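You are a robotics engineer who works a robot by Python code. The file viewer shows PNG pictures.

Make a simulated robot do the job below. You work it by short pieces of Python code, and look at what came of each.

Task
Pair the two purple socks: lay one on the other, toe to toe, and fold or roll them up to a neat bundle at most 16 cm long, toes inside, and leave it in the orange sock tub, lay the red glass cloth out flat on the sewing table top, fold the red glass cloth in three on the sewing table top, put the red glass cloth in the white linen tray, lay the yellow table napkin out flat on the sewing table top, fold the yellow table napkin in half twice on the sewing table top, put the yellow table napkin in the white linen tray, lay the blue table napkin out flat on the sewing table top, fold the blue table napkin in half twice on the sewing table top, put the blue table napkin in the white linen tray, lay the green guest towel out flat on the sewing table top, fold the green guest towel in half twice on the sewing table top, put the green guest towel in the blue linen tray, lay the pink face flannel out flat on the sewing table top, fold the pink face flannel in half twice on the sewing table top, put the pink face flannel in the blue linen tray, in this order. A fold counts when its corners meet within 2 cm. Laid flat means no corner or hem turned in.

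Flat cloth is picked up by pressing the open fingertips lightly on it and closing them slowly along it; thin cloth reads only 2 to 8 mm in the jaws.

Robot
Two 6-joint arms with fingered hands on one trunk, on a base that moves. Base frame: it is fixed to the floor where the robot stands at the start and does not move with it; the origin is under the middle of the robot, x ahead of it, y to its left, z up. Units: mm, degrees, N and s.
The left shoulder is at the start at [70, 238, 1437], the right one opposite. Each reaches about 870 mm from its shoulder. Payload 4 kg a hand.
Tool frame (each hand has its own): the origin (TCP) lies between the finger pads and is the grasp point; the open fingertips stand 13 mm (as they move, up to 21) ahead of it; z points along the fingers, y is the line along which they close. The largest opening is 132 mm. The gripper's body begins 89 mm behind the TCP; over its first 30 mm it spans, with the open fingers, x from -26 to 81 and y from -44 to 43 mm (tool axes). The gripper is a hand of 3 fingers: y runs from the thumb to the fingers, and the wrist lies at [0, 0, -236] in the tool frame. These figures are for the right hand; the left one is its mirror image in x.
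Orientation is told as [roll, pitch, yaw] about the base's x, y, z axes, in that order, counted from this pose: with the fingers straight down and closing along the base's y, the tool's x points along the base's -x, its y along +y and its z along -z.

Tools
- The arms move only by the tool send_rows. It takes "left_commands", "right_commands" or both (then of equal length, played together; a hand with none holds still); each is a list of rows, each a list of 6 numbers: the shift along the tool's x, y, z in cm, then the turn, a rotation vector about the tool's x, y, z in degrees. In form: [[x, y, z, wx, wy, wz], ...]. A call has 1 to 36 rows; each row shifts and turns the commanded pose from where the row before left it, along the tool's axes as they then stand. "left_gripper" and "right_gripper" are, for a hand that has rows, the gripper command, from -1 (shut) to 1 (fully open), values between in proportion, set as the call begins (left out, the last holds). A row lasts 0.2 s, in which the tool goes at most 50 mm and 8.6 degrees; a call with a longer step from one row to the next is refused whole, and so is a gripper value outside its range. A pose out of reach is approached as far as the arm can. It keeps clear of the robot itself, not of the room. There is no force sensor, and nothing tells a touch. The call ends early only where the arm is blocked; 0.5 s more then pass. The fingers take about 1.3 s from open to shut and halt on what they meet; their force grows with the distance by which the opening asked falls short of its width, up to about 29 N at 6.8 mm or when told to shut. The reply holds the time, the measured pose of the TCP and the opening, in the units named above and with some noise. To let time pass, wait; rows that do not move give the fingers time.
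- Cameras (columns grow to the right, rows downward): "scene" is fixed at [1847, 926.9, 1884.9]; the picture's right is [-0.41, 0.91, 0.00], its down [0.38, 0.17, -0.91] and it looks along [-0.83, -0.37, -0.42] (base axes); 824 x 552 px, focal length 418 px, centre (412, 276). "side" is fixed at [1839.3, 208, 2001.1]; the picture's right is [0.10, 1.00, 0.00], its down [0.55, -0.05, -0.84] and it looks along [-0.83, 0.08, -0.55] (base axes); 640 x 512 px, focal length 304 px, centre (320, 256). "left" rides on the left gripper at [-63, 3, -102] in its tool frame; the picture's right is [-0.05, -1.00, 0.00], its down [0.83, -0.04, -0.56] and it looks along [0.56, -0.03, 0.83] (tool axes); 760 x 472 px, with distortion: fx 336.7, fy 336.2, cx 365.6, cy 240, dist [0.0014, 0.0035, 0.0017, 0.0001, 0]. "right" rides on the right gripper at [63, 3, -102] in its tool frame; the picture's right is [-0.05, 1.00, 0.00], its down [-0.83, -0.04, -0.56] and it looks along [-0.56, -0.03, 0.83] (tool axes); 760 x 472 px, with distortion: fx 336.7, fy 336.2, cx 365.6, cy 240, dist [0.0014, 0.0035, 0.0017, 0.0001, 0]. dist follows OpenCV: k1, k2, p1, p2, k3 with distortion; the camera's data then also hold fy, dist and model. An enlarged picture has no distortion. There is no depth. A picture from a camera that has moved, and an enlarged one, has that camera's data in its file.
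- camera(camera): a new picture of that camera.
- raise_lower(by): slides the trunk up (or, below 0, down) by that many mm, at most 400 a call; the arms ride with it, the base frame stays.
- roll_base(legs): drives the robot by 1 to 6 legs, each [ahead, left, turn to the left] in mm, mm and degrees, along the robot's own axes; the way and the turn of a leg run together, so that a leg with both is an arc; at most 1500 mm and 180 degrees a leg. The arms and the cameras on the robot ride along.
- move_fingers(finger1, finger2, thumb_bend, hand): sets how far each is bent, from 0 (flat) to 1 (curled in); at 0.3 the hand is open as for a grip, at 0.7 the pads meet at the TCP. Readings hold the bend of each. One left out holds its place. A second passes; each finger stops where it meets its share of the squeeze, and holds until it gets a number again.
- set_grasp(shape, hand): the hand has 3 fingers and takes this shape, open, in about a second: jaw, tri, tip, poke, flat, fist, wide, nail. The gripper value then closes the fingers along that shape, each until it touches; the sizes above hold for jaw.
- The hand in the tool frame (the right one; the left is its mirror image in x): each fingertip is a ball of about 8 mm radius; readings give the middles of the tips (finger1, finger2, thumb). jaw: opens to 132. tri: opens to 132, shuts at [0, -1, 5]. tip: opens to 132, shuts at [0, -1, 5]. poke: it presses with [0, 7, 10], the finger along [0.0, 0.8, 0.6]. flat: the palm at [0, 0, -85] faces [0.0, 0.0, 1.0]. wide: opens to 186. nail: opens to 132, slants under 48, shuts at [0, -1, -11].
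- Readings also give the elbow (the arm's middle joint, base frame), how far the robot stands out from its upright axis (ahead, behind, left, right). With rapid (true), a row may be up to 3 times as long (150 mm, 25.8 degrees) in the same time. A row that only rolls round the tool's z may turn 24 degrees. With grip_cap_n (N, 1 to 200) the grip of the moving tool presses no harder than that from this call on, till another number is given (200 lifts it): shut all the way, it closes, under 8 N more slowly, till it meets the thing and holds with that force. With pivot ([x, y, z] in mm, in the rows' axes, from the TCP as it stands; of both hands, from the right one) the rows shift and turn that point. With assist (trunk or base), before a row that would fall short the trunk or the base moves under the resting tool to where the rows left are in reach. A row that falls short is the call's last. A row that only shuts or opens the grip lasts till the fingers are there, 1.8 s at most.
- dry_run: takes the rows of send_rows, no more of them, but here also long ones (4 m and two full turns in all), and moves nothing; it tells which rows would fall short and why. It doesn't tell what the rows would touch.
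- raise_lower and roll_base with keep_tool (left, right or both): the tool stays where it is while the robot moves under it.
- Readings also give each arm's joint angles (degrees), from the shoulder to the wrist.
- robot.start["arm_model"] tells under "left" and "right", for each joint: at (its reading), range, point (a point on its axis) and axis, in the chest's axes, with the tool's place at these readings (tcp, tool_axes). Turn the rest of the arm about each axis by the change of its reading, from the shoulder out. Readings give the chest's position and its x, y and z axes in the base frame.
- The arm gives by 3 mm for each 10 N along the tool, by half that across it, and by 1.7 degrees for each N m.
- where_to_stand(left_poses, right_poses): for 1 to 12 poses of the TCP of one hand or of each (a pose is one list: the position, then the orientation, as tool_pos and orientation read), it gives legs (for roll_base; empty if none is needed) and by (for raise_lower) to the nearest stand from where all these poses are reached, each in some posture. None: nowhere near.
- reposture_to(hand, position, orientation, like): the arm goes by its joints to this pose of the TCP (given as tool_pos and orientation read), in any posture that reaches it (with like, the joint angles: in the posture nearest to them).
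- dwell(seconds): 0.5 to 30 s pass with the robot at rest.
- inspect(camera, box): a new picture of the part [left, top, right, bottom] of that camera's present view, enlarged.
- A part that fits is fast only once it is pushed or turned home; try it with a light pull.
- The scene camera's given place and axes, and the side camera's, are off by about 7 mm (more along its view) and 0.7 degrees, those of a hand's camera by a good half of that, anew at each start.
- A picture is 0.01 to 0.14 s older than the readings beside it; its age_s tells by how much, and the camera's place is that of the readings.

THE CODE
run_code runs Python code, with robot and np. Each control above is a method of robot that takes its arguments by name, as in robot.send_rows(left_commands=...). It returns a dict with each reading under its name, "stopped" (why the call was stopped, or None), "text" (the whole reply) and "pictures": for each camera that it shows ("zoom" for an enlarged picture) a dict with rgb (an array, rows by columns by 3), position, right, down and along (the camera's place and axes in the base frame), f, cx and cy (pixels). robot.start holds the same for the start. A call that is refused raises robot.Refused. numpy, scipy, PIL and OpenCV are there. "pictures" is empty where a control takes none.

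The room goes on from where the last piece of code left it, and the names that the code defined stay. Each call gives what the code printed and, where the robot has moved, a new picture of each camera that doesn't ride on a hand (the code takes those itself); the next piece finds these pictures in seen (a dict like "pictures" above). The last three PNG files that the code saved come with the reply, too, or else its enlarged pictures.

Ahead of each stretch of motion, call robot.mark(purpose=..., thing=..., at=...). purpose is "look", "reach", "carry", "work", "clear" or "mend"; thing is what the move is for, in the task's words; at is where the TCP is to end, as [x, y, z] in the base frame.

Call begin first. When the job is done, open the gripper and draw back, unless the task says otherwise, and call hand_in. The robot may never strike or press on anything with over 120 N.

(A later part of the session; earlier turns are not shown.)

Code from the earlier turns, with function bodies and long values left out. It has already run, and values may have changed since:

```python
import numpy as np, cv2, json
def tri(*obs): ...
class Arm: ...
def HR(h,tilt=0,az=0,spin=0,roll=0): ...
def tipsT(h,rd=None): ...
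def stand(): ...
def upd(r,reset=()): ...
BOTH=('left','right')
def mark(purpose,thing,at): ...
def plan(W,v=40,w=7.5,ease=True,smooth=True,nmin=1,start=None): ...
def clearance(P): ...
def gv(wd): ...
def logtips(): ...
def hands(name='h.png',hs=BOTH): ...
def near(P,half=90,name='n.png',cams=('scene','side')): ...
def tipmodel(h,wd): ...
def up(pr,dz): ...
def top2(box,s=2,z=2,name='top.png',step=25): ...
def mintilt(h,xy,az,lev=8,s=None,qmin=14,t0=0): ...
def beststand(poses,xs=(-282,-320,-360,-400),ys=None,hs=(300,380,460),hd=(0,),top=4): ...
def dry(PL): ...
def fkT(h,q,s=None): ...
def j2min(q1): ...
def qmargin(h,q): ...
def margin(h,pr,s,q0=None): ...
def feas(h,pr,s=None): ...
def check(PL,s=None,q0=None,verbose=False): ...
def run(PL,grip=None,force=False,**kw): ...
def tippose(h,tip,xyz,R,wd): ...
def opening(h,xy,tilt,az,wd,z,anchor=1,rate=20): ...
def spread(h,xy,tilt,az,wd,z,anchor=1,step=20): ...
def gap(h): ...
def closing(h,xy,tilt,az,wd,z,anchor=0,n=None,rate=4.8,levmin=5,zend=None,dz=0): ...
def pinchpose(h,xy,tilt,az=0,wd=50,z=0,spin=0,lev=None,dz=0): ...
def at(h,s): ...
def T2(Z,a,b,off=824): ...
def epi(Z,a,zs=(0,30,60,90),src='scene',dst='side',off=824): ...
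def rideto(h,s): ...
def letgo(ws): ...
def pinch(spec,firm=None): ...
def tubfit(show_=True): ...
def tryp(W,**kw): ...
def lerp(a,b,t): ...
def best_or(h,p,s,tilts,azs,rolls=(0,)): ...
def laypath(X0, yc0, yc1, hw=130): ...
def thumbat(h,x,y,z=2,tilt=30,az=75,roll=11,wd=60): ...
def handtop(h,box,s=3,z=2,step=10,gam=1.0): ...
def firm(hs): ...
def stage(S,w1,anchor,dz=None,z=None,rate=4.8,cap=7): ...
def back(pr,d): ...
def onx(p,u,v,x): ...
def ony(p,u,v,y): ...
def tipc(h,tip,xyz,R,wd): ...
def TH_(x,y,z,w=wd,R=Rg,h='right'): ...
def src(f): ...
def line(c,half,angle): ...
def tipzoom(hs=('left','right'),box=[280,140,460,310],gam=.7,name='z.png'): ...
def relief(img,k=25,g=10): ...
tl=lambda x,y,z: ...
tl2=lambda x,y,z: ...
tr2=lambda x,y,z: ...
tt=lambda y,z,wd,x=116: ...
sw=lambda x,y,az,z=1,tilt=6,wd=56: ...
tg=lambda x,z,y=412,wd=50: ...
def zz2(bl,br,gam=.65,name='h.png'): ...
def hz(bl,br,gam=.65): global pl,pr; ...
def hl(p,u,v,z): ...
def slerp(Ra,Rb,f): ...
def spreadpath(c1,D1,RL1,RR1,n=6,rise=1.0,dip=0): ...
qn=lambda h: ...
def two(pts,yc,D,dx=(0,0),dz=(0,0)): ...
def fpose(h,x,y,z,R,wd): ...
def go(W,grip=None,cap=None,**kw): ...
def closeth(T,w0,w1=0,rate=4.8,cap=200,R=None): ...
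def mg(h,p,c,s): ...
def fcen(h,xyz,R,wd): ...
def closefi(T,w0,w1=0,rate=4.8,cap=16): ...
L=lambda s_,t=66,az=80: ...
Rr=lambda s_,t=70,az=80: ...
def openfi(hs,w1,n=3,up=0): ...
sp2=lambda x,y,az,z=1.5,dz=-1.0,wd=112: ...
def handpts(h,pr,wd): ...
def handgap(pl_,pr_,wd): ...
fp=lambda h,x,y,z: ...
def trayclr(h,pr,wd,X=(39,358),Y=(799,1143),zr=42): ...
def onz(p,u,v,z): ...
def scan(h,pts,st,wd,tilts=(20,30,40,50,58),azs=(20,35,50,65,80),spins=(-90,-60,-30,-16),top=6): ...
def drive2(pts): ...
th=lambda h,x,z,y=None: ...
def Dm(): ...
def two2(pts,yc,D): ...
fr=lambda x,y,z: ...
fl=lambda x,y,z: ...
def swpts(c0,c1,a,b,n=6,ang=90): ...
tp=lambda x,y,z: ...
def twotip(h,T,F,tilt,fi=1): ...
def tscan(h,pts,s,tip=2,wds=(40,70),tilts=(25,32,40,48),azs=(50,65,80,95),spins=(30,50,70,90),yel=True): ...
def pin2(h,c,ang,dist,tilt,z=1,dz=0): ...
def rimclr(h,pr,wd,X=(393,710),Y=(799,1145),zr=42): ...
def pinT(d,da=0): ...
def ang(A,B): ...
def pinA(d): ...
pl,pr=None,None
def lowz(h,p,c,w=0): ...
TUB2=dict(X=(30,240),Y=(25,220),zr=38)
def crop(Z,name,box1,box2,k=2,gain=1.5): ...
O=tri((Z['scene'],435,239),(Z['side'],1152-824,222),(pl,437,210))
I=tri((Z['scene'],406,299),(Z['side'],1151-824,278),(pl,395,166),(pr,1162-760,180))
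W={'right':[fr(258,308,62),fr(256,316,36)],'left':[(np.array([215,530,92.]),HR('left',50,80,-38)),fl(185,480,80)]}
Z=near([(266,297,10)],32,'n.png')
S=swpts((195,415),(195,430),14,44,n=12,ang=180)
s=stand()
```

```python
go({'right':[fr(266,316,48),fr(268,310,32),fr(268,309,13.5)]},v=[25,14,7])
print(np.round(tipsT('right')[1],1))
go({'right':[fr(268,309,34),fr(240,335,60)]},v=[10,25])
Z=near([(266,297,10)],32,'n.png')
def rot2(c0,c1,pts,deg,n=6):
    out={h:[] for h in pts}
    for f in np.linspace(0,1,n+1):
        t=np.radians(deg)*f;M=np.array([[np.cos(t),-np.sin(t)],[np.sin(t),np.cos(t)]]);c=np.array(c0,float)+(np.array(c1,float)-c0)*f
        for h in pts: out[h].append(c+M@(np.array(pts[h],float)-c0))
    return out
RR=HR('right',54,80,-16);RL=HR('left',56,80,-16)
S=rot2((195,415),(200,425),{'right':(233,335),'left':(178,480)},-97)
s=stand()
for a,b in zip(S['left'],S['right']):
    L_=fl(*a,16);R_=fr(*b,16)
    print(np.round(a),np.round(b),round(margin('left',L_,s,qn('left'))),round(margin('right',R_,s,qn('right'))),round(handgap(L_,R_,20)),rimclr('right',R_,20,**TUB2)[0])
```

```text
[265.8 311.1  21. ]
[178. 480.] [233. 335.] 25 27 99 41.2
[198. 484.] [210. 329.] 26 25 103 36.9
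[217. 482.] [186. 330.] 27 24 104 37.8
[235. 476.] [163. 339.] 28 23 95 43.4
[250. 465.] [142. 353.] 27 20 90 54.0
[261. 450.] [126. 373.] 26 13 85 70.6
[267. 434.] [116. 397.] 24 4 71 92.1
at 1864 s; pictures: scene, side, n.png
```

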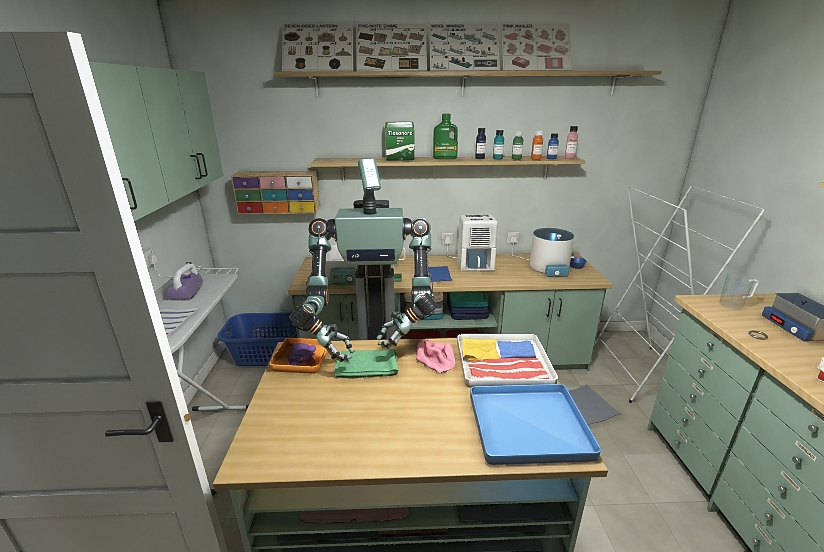

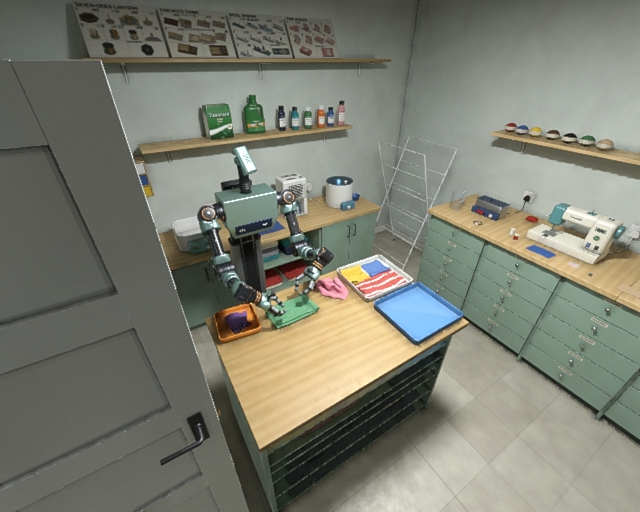

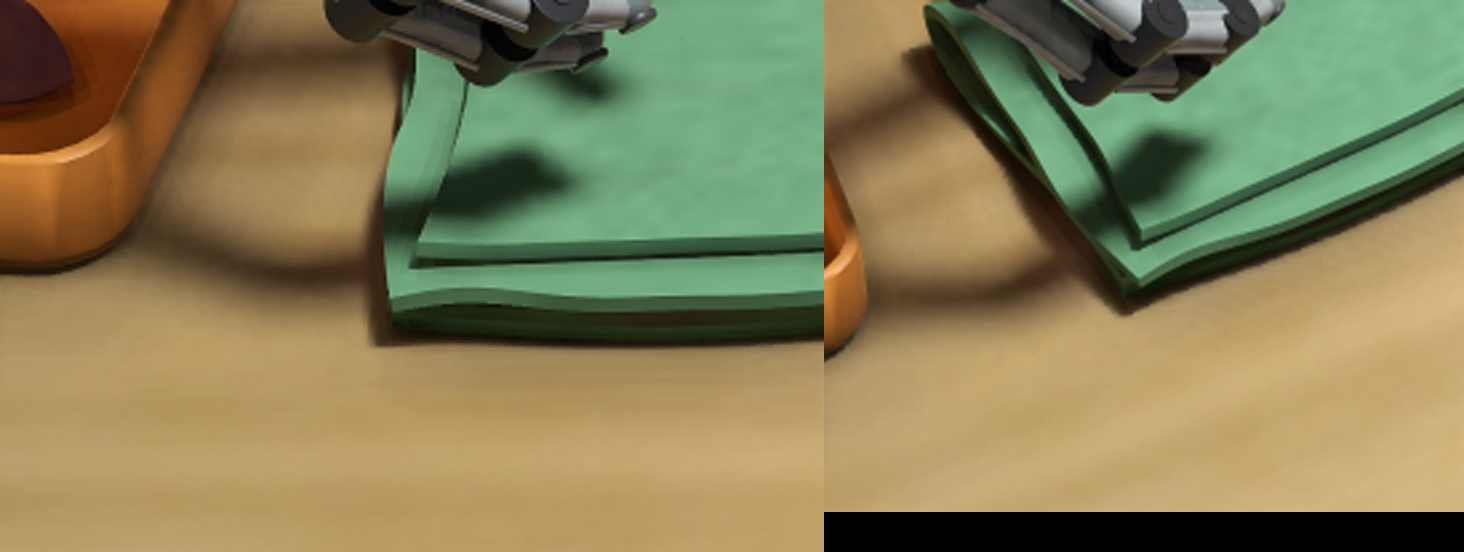

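```python
upd(robot.dwell(seconds=1),BOTH)
mark('carry','green guest towel',[110,390,35])
S=rot2((195,415),(206,418),{'right':(233,335),'left':(182,480)},-95)
a0,b0=S['left'][0],S['right'][0]
go({'left':[fl(*a0,42)],'right':[fr(*b0,40)]},v=24)
go({'left':[fl(*a0,17)],'right':[fr(*b0,17)]},v=9)
print({h:np.round(tipsT(h)[1],1) for h in BOTH})
go({'left':[fl(*a,17) for a in S['left'][1:]],'right':[fr(*b,17) for b in S['right'][1:]]},v=13)
print({h:np.round(tipsT(h)[1],1) for h in BOTH})
top2((40,380,260,580),2.2,18,'top.png',25)
```

```text
{'left': array([183.8, 479.6,  23.9]), 'right': array([232. , 336. ,  24.7])}
{'left': array([276.1, 426.6,  24.4]), 'right': array([122.7, 386.1,  23.9])}
at 1870 s; pictures: scene, side, top.png
```

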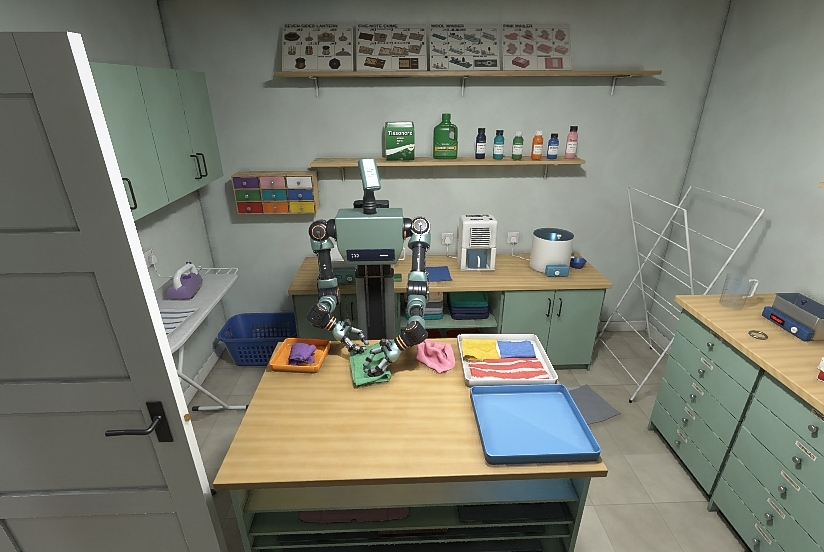

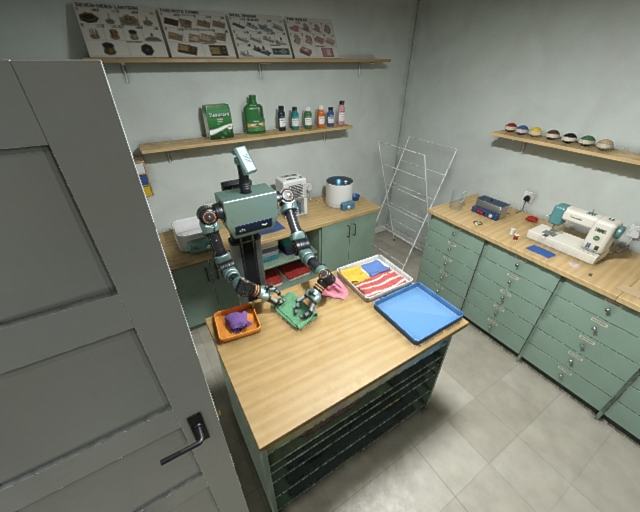

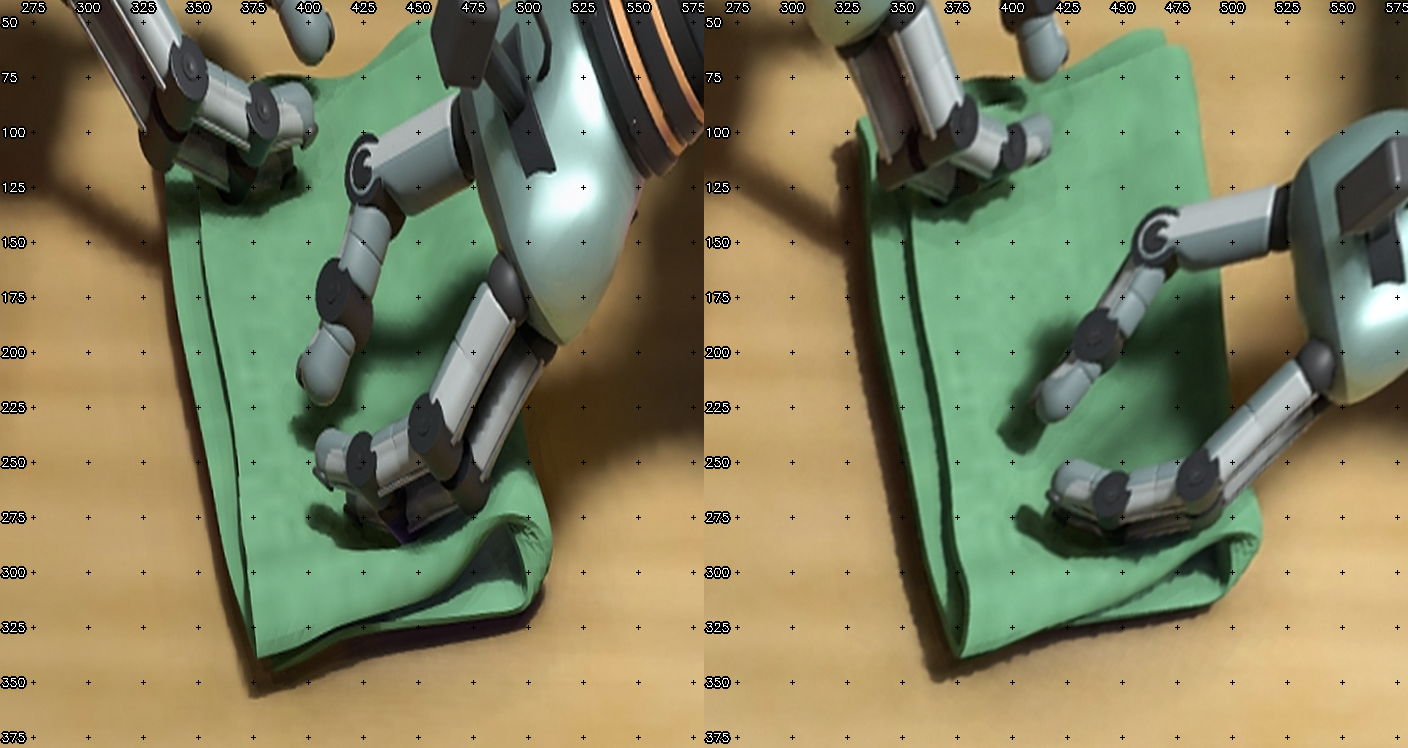

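```python
a1,b1=S['left'][-1],S['right'][-1]
S=rot2((198,422),(190,420),{'right':(272,402),'left':(118,436)},-112,n=7)
s=stand();RLo=RL;RL=HR('left',58,76,-16)
print([(round(margin('left',fl(*a,18.5),s,qn('left'))),round(margin('right',fr(*b,18.5),s,qn('right'))),round(handgap(fl(*a,18.5),fr(*b,18.5),20)),rimclr('right',fr(*b,18.5),20,**TUB2)[0]) for a,b in zip(S['left'],S['right'])])
print(np.round(S['left'][-1]),np.round(S['right'][-1]))
a0,b0=S['left'][0],S['right'][0]
W={'left':[tippose('left',1,[*a1,42],RLo,20),fl(200,468,62),fl(*a0,46)],'right':[fr(*b1,42),fr(195,362,58),fr(*b0,46)]}
PL=plan(W,v=[12,30,26]);print(min(handgap(a,b,20) for a,b in zip(PL['left'],PL['right'])),check(PL)[0])
```

```text
[(7, 22, 74, 101.2), (16, 25, 86, 81.6), (22, 26, 93, 65.4), (27, 26, 98, 55.3), (28, 25, 105, 50.1), (29, 24, 104, 49.1), (30, 23, 102, 52.4), (30, 18, 94, 60.1)]
[233. 489.] [144. 359.]
48.62911214071089 True
at 1870 s; pictures: none, as the robot has not moved
```

```python
run(PL)
go({'left':[fl(*a0,18.5)],'right':[fr(*b0,18.5)]},v=10)
print({h:np.round(tipsT(h)[1],1) for h in BOTH})
go({'left':[fl(*a,18.5) for a in S['left'][1:]],'right':[fr(*b,18.5) for b in S['right'][1:]]},v=13)
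print({h:np.round(tipsT(h)[1],1) for h in BOTH})
top2((40,340,250,600),2.2,18,'top.png',25);hands('h.png',BOTH)
```

```text
{'left': array([120.6, 437.3,  26.6]), 'right': array([272.3, 403.6,  26.8])}
{'left': array([234.4, 488.7,  26.7]), 'right': array([142.7, 361.2,  25. ])}
at 1877 s; pictures: scene, side, top.png, h.png
```

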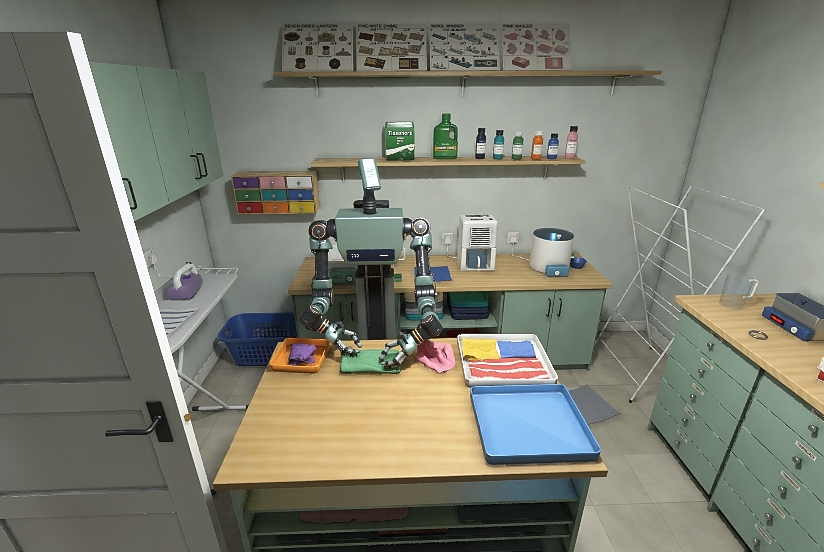

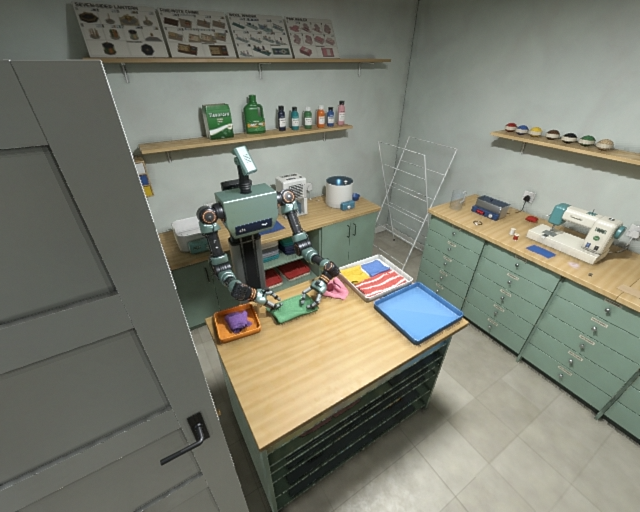

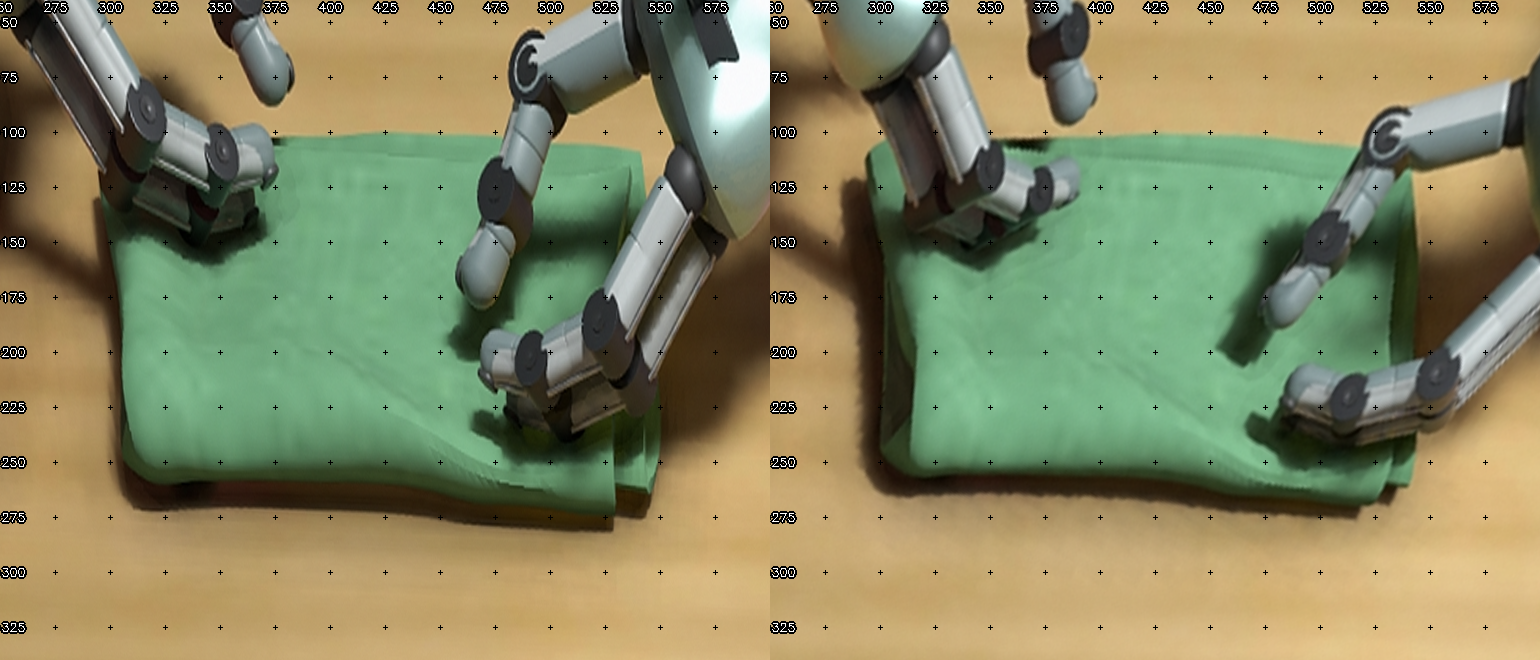

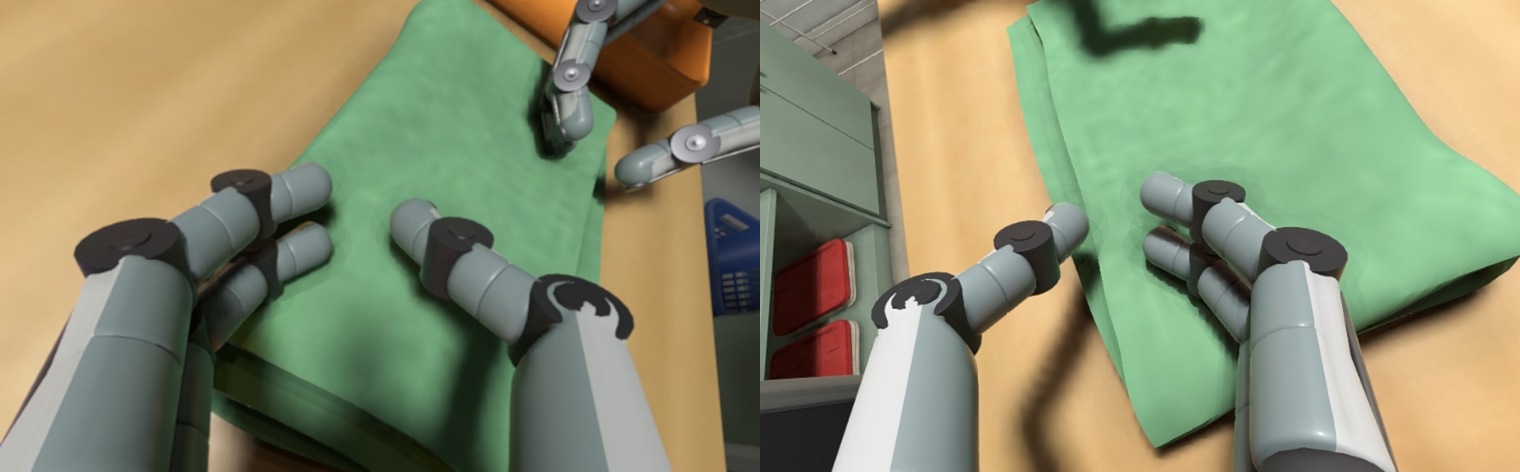

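```python
a1,b1=S['left'][-1],S['right'][-1]
RLo=RL;RL=HR('left',56,82,-16)
go({'left':[tippose('left',1,[*a1,40],RLo,20),fl(205,492,46),fl(180,494,38)],'right':[fr(*b1,36),fr(160,360,42),fr(175,358,36)]},v=[12,22,18])
Z=near([(115,540,10)],35,'n.png');hz([380,250,700,472],[200,250,520,472])
go({'left':[fl(178,494,18)],'right':[fr(176,358,18)]},v=9)
go({'left':[fl(24,494,18)],'right':[fr(28,358,18)]},v=15)
top2((-80,200,250,600),2.2,18,'top.png',25)
```

```text
at 1883 s; pictures: scene, side, n.png, h.png, top.png
```

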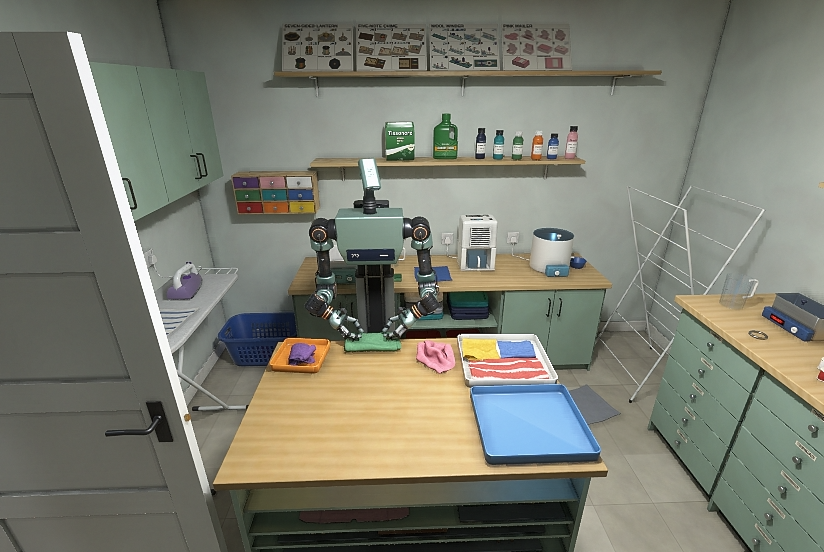

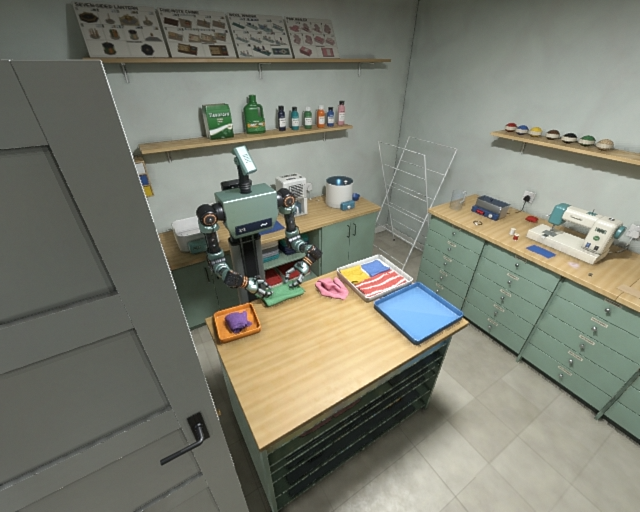

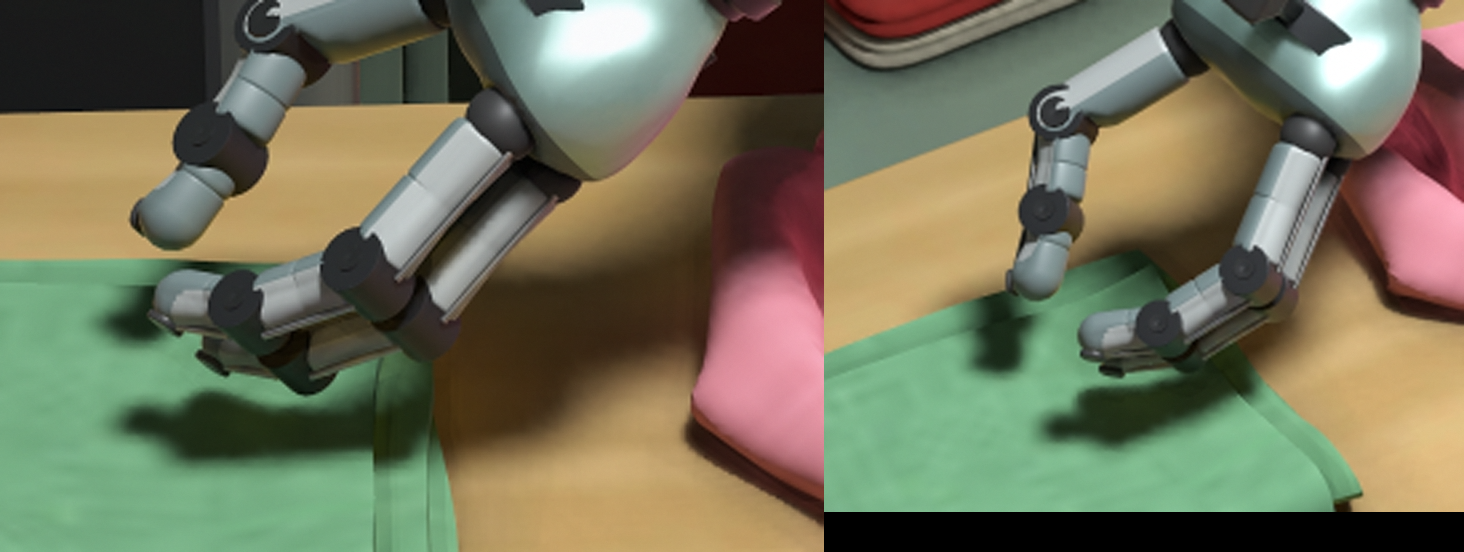

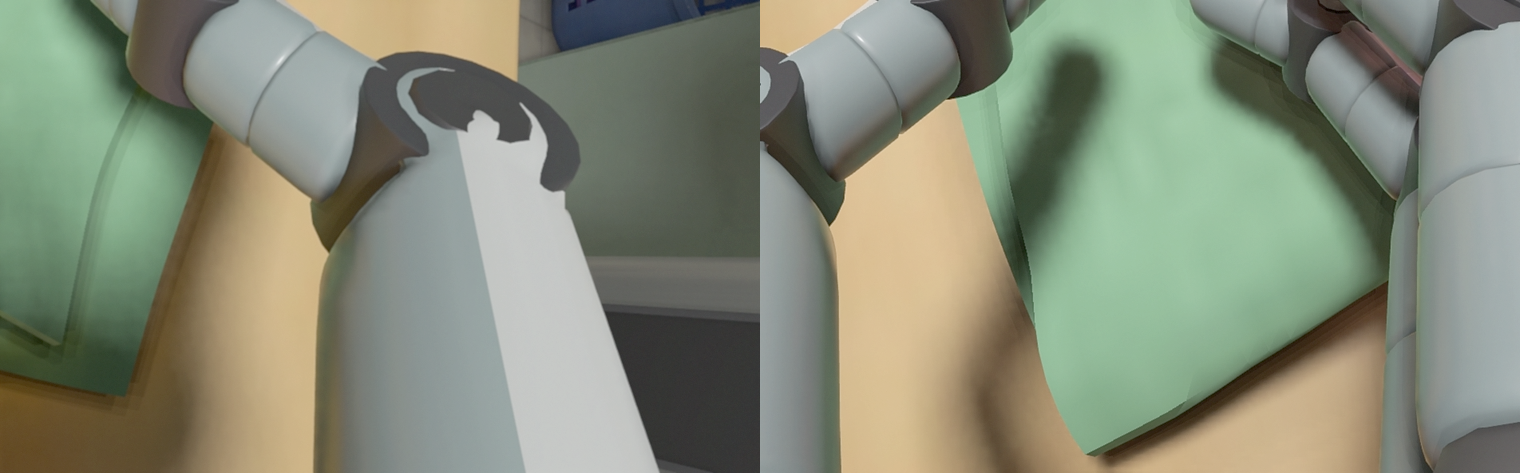

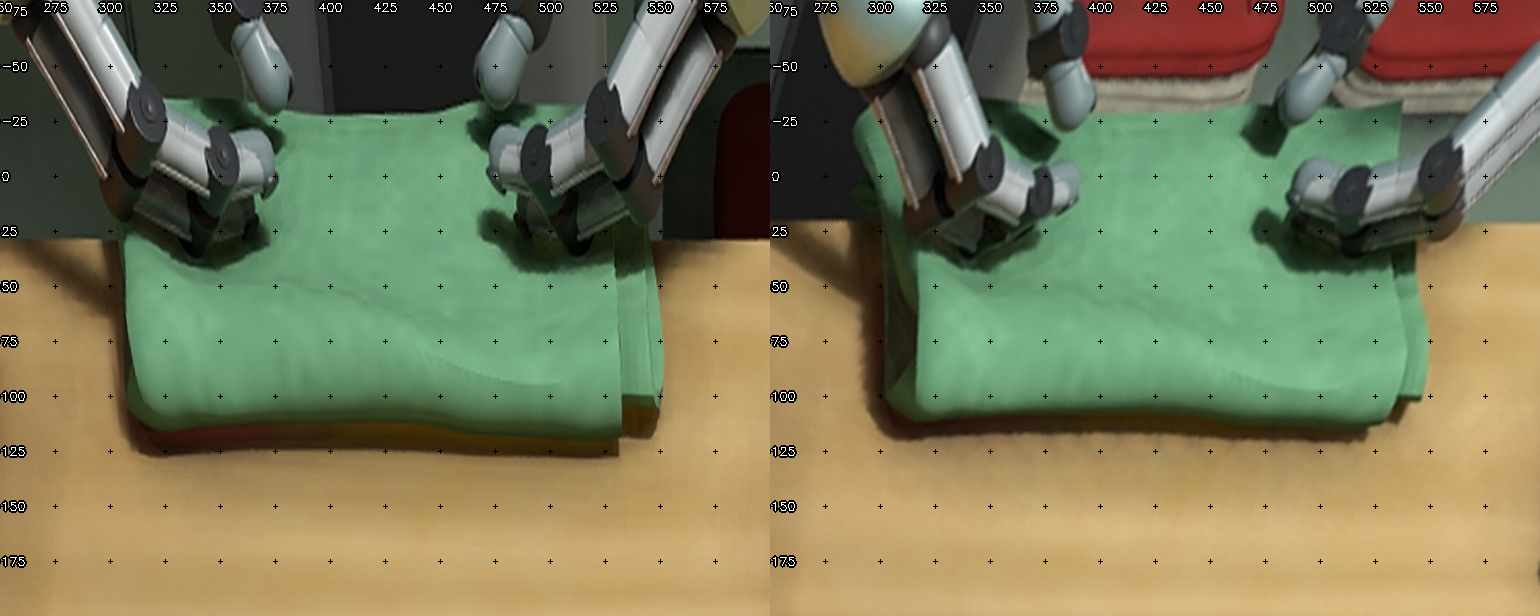

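```python
for tz in (418,330):
  s2=(-284,972,0,tz)
  for c in ((56,60,50,0),(54,50,50,0),(52,42,50,0),(48,50,40,0),(45,40,35,0)):
    print(tz,c,[(x,mg('left',(x,1065,50),c,s2),mg('left',(x,1065,140),c,s2)) for x in (470,500,530)],rimclr('left',(np.array([500,1065,48.]),HR('left',*c)),20),rimclr('left',(np.array([500,1080,48.]),HR('left',*c)),45))
```

```text
418 (56, 60, 50, 0) [(470, 7, 22), (500, -30, 5), (530, -55, -32)] (21.9, 24.6) (9.6, 16.7)
418 (54, 50, 50, 0) [(470, 21, 30), (500, 5, 21), (530, -33, 1)] (30.6, 24.8) (19.6, 17.1)
418 (52, 42, 50, 0) [(470, 27, 29), (500, 17, 26), (530, -19, 15)] (27.9, 25.0) (23.5, 17.5)
418 (48, 50, 40, 0) [(470, 20, 28), (500, 1, 19), (530, -37, -12)] (31.2, 27.2) (25.4, 21.2)
418 (45, 40, 35, 0) [(470, 26, 27), (500, 15, 24), (530, -22, 11)] (31.6, 28.4) (26.1, 23.3)
330 (56, 60, 50, 0) [(470, 22, 27), (500, 4, 16), (530, -33, -19)] (21.9, 24.6) (9.6, 16.7)
330 (54, 50, 50, 0) [(470, 22, 31), (500, 21, 25), (530, 1, 14)] (30.6, 24.8) (19.6, 17.1)
330 (52, 42, 50, 0) [(470, 18, 27), (500, 26, 30), (530, 15, 21)] (27.9, 25.0) (23.5, 17.5)
330 (48, 50, 40, 0) [(470, 27, 31), (500, 18, 23), (530, -2, 7)] (31.2, 27.2) (25.4, 21.2)
330 (45, 40, 35, 0) [(470, 23, 29), (500, 24, 27), (530, 11, 17)] (31.6, 28.4) (26.1, 23.3)
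at 1883 s; pictures: none, as the robot has not moved
```

```python
Y={'left':511,'right':326};wd=84
TP3=[(-80,8),(-72,-14),(-60,-34),(-44,-48),(-24,-50),(-11,-44),(-10,-30),(-11,-16),(-12,-9)]
for az in (76,66,58):
  Rh={h:HR(h,58,az,62,8) for h in BOTH}
  for bx in (-389,-440):
    s2=(bx,417,0,418)
    print(az,bx,[round(min(margin(h,th(h,x,z),s2,qn(h)) for h in BOTH)) for x,z in TP3])
  P=handpts('left',th('left',-11,-44),wd);print(np.round(P[[0,7,8,9,14,15,16]]).tolist())
```

```text
76 -389 [7, 10, 13, 16, 18, 18, 17, 16, 15]
76 -440 [12, 15, 18, 21, 23, 23, 22, 21, 20]
[[26.0, 468.0, 40.0], [46.0, 479.0, 34.0], [46.0, 485.0, 43.0], [46.0, 490.0, 52.0], [-11.0, 511.0, -44.0], [-15.0, 521.0, -40.0], [-20.0, 531.0, -36.0]]
66 -389 [5, 8, 11, 14, 15, 16, 14, 13, 12]
66 -440 [9, 12, 15, 18, 20, 20, 19, 18, 17]
[[33.0, 475.0, 40.0], [51.0, 489.0, 34.0], [50.0, 495.0, 43.0], [48.0, 500.0, 52.0], [-11.0, 511.0, -44.0], [-17.0, 520.0, -40.0], [-23.0, 530.0, -36.0]]
58 -389 [4, 6, 9, 12, 14, 14, 13, 11, 10]
58 -440 [7, 10, 13, 16, 18, 18, 17, 16, 15]
[[38.0, 481.0, 40.0], [53.0, 498.0, 34.0], [51.0, 503.0, 43.0], [49.0, 509.0, 52.0], [-11.0, 511.0, -44.0], [-18.0, 519.0, -40.0], [-26.0, 528.0, -36.0]]
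at 1883 s; pictures: none, as the robot has not moved
```

```python
Rh={h:HR(h,58,61,62,8) for h in BOTH}
TP3=[(-72,10),(-68,-14),(-59,-34),(-44,-48),(-24,-50),(-11,-44),(-10,-30),(-11,-17),(-11.5,-10)]
mark('reach','green guest towel',[-10,511,8])
W={'left':[fl(22,495,36),(np.array([-26,503,66.]),HR('left',58,72,25,4))]+[th('left',x,z) for x,z in TP3],
   'right':[fr(26,357,36),(np.array([-26,338,66.]),HR('right',57,72,25,4))]+[th('right',x,z) for x,z in TP3]}
PL=plan(W,v=[14,25,25,22,22,22,20,16,12,10,8]);ok,_=check(PL);assert ok
run({h:PL[h][:2] for h in PL})
run({h:PL[h][2:] for h in PL},grip={'left':wd,'right':wd})
for h in BOTH: print(h,np.round(tipsT(h),1))
hz([380,110,660,350],[100,110,380,350]);Z=near([(0,310,0),(0,530,20)],70,'n.png')
```

```text
left [[ 36.9 477.6  75.7]
 [ 53.4 494.2  69.4]
 [-10.9 511.2  -7.9]]
right [[ 34.4 358.4  73.7]
 [ 51.  342.5  67.8]
 [-12.7 327.7 -10.1]]
at 1888 s; pictures: scene, side, h.png, n.png
```

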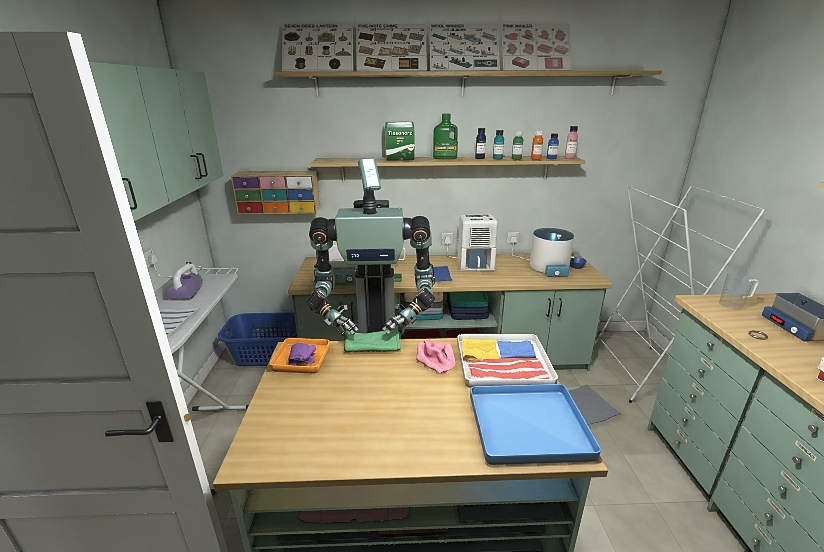

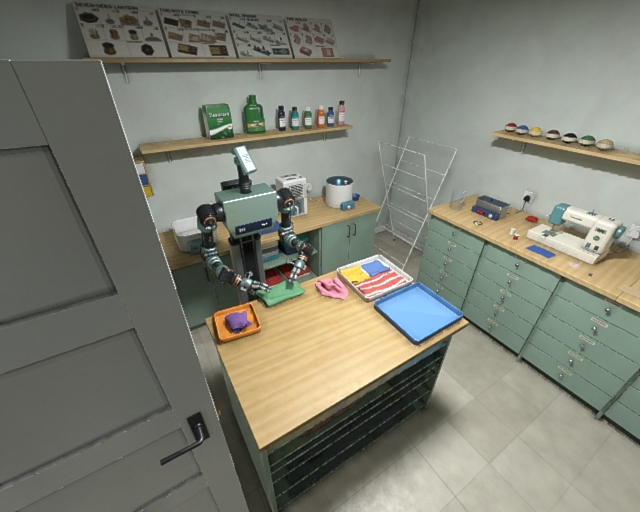

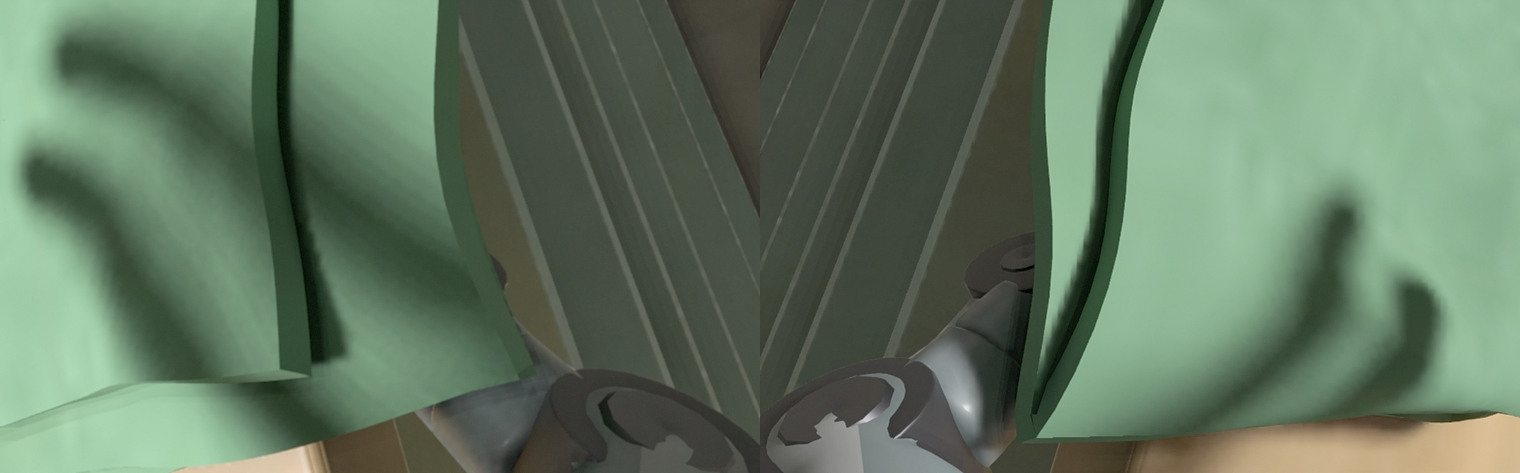

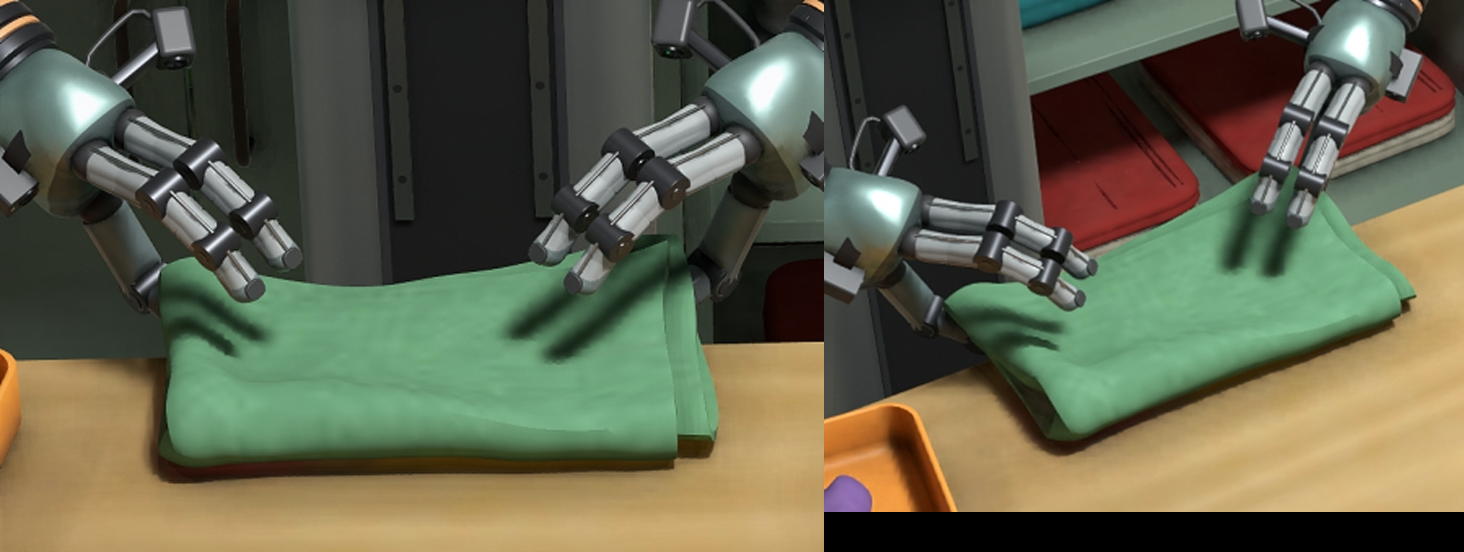

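```python
Z=near([(-25,535,22)],30,'n.png')
for z in (18,24,30,36): print(z,np.round(onz(pl,281,372,z),1),np.round(onz(pl,521,374,z),1))
```

```text
18 [-11.7 529.6  18. ] [-42.7 534.5  18. ]
24 [-16.2 529.5  24. ] [-45.  534.1  24. ]
30 [-20.7 529.3  30. ] [-47.2 533.6  30. ]
36 [-25.2 529.2  36. ] [-49.5 533.1  36. ]
at 1888 s; pictures: n.png
```

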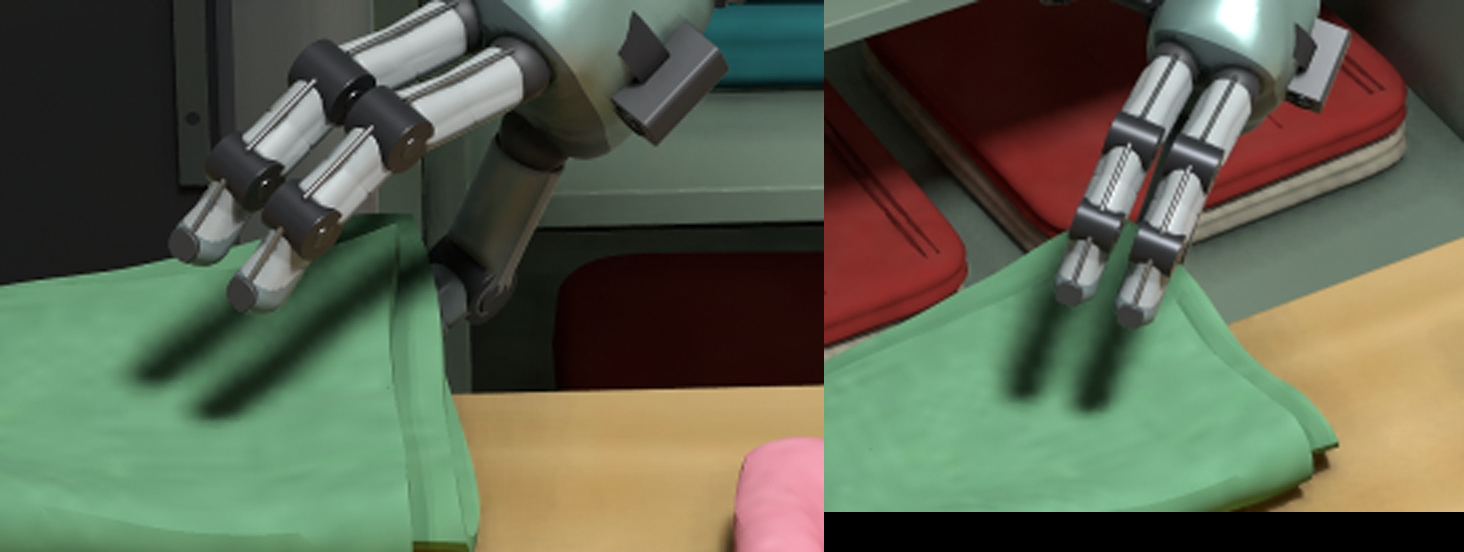

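```python
print(tri((Z['scene'],398,222),(pl,281,372)));print(tri((Z['scene'],412,213),(pl,521,374)))
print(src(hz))
```

```text
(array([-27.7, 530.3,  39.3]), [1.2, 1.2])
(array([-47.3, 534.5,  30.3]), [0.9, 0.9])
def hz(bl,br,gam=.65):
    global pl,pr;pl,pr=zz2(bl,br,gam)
at 1888 s; pictures: none, as the robot has not moved
```

```python
for sp,w in ((50,50),(50,42),(50,36),(50,30),(56,30),(62,26),(68,22),(68,16),(62,16)):
    R_=HR('left',58,61,sp,8);p_,_=tipc('left',2,[-11.5,511,-10],R_,w)
    T_=p_+tipmodel('left',w)@R_.T
    print(sp,w,np.round(T_[:2]).tolist())
for xx,uv in ((0,(200,330)),):pass
top2((-80,140,440,580),4,26,'top.png',20)
```

```text
50 50 [[27.0, 496.0, 44.0], [41.0, 513.0, 33.0]]
50 42 [[22.0, 497.0, 38.0], [36.0, 513.0, 28.0]]
50 36 [[18.0, 497.0, 34.0], [31.0, 514.0, 23.0]]
50 30 [[14.0, 498.0, 29.0], [27.0, 514.0, 19.0]]
56 30 [[10.0, 494.0, 30.0], [25.0, 511.0, 22.0]]
62 26 [[4.0, 492.0, 27.0], [21.0, 508.0, 21.0]]
68 22 [[-2.0, 491.0, 24.0], [16.0, 506.0, 20.0]]
68 16 [[-5.0, 493.0, 19.0], [13.0, 508.0, 15.0]]
62 16 [[-1.0, 495.0, 19.0], [15.0, 511.0, 13.0]]
at 1888 s; pictures: top.png
```

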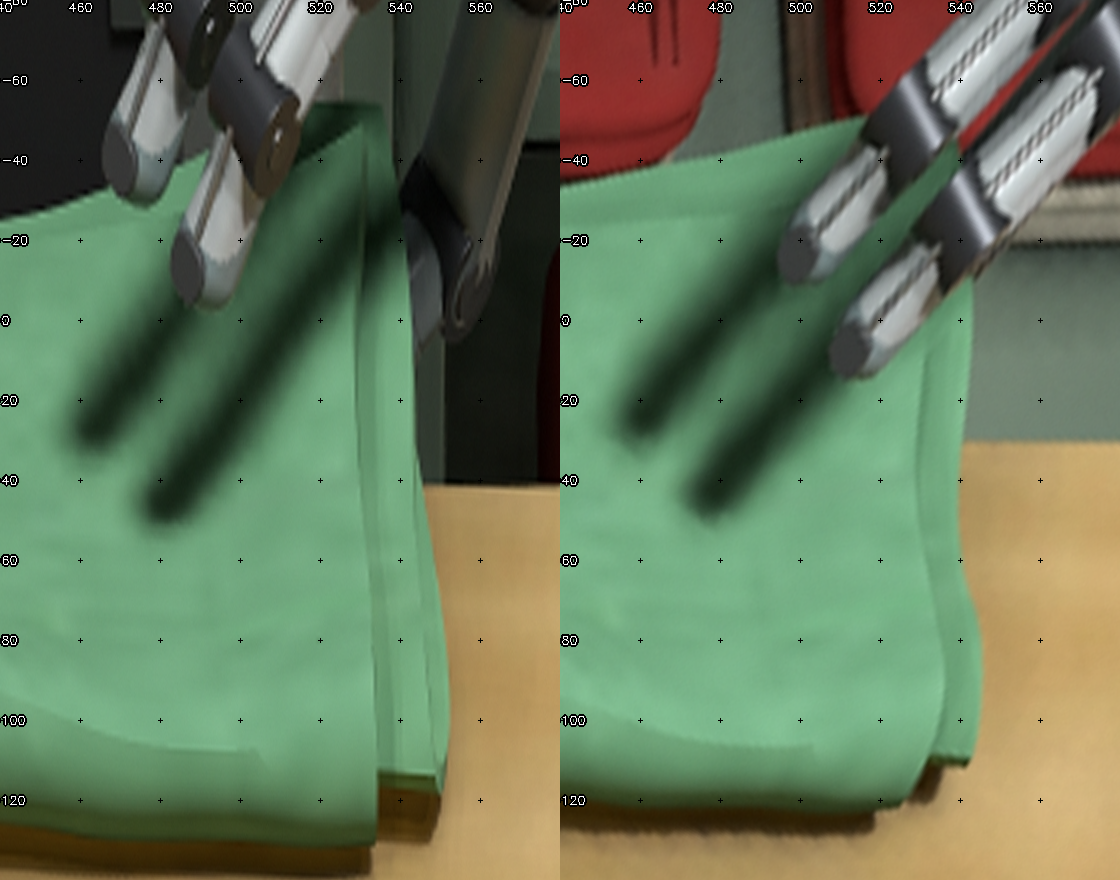

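```python
def cpose(h,w,zf,xt=-11.5,zt0=-10):
    R_=Rh[h];m=tipmodel(h,w);d=R_@(m[1]-m[2])
    zt=max(zt0,zf-d[2]);return tipc(h,2,[xt,Y[h],zt],R_,w)
ws=[max(84-4.8*(i+1),25) for i in range(14)]
run({h:[cpose(h,w,30.5 if h=='left' else 32) for w in ws] for h in BOTH},grip={'left':25,'right':25},grip_cap_n=16)
for h in BOTH: print(h,gap(h),np.round(tipsT(h),1).tolist())
hz([300,110,580,350],[180,110,460,350]);Z=near([(-25,535,22)],30,'n.png')
```

```text
left [32.8 35.4] [[0.7, 494.7, 29.1], [18.6, 509.9, 24.7], [-9.3, 511.3, -0.0]]
right [37.2 37.8] [[-0.8, 344.0, 34.1], [17.1, 329.3, 27.1], [-12.5, 327.4, 0.6]]
at 1892 s; pictures: scene, side, h.png, n.png
```

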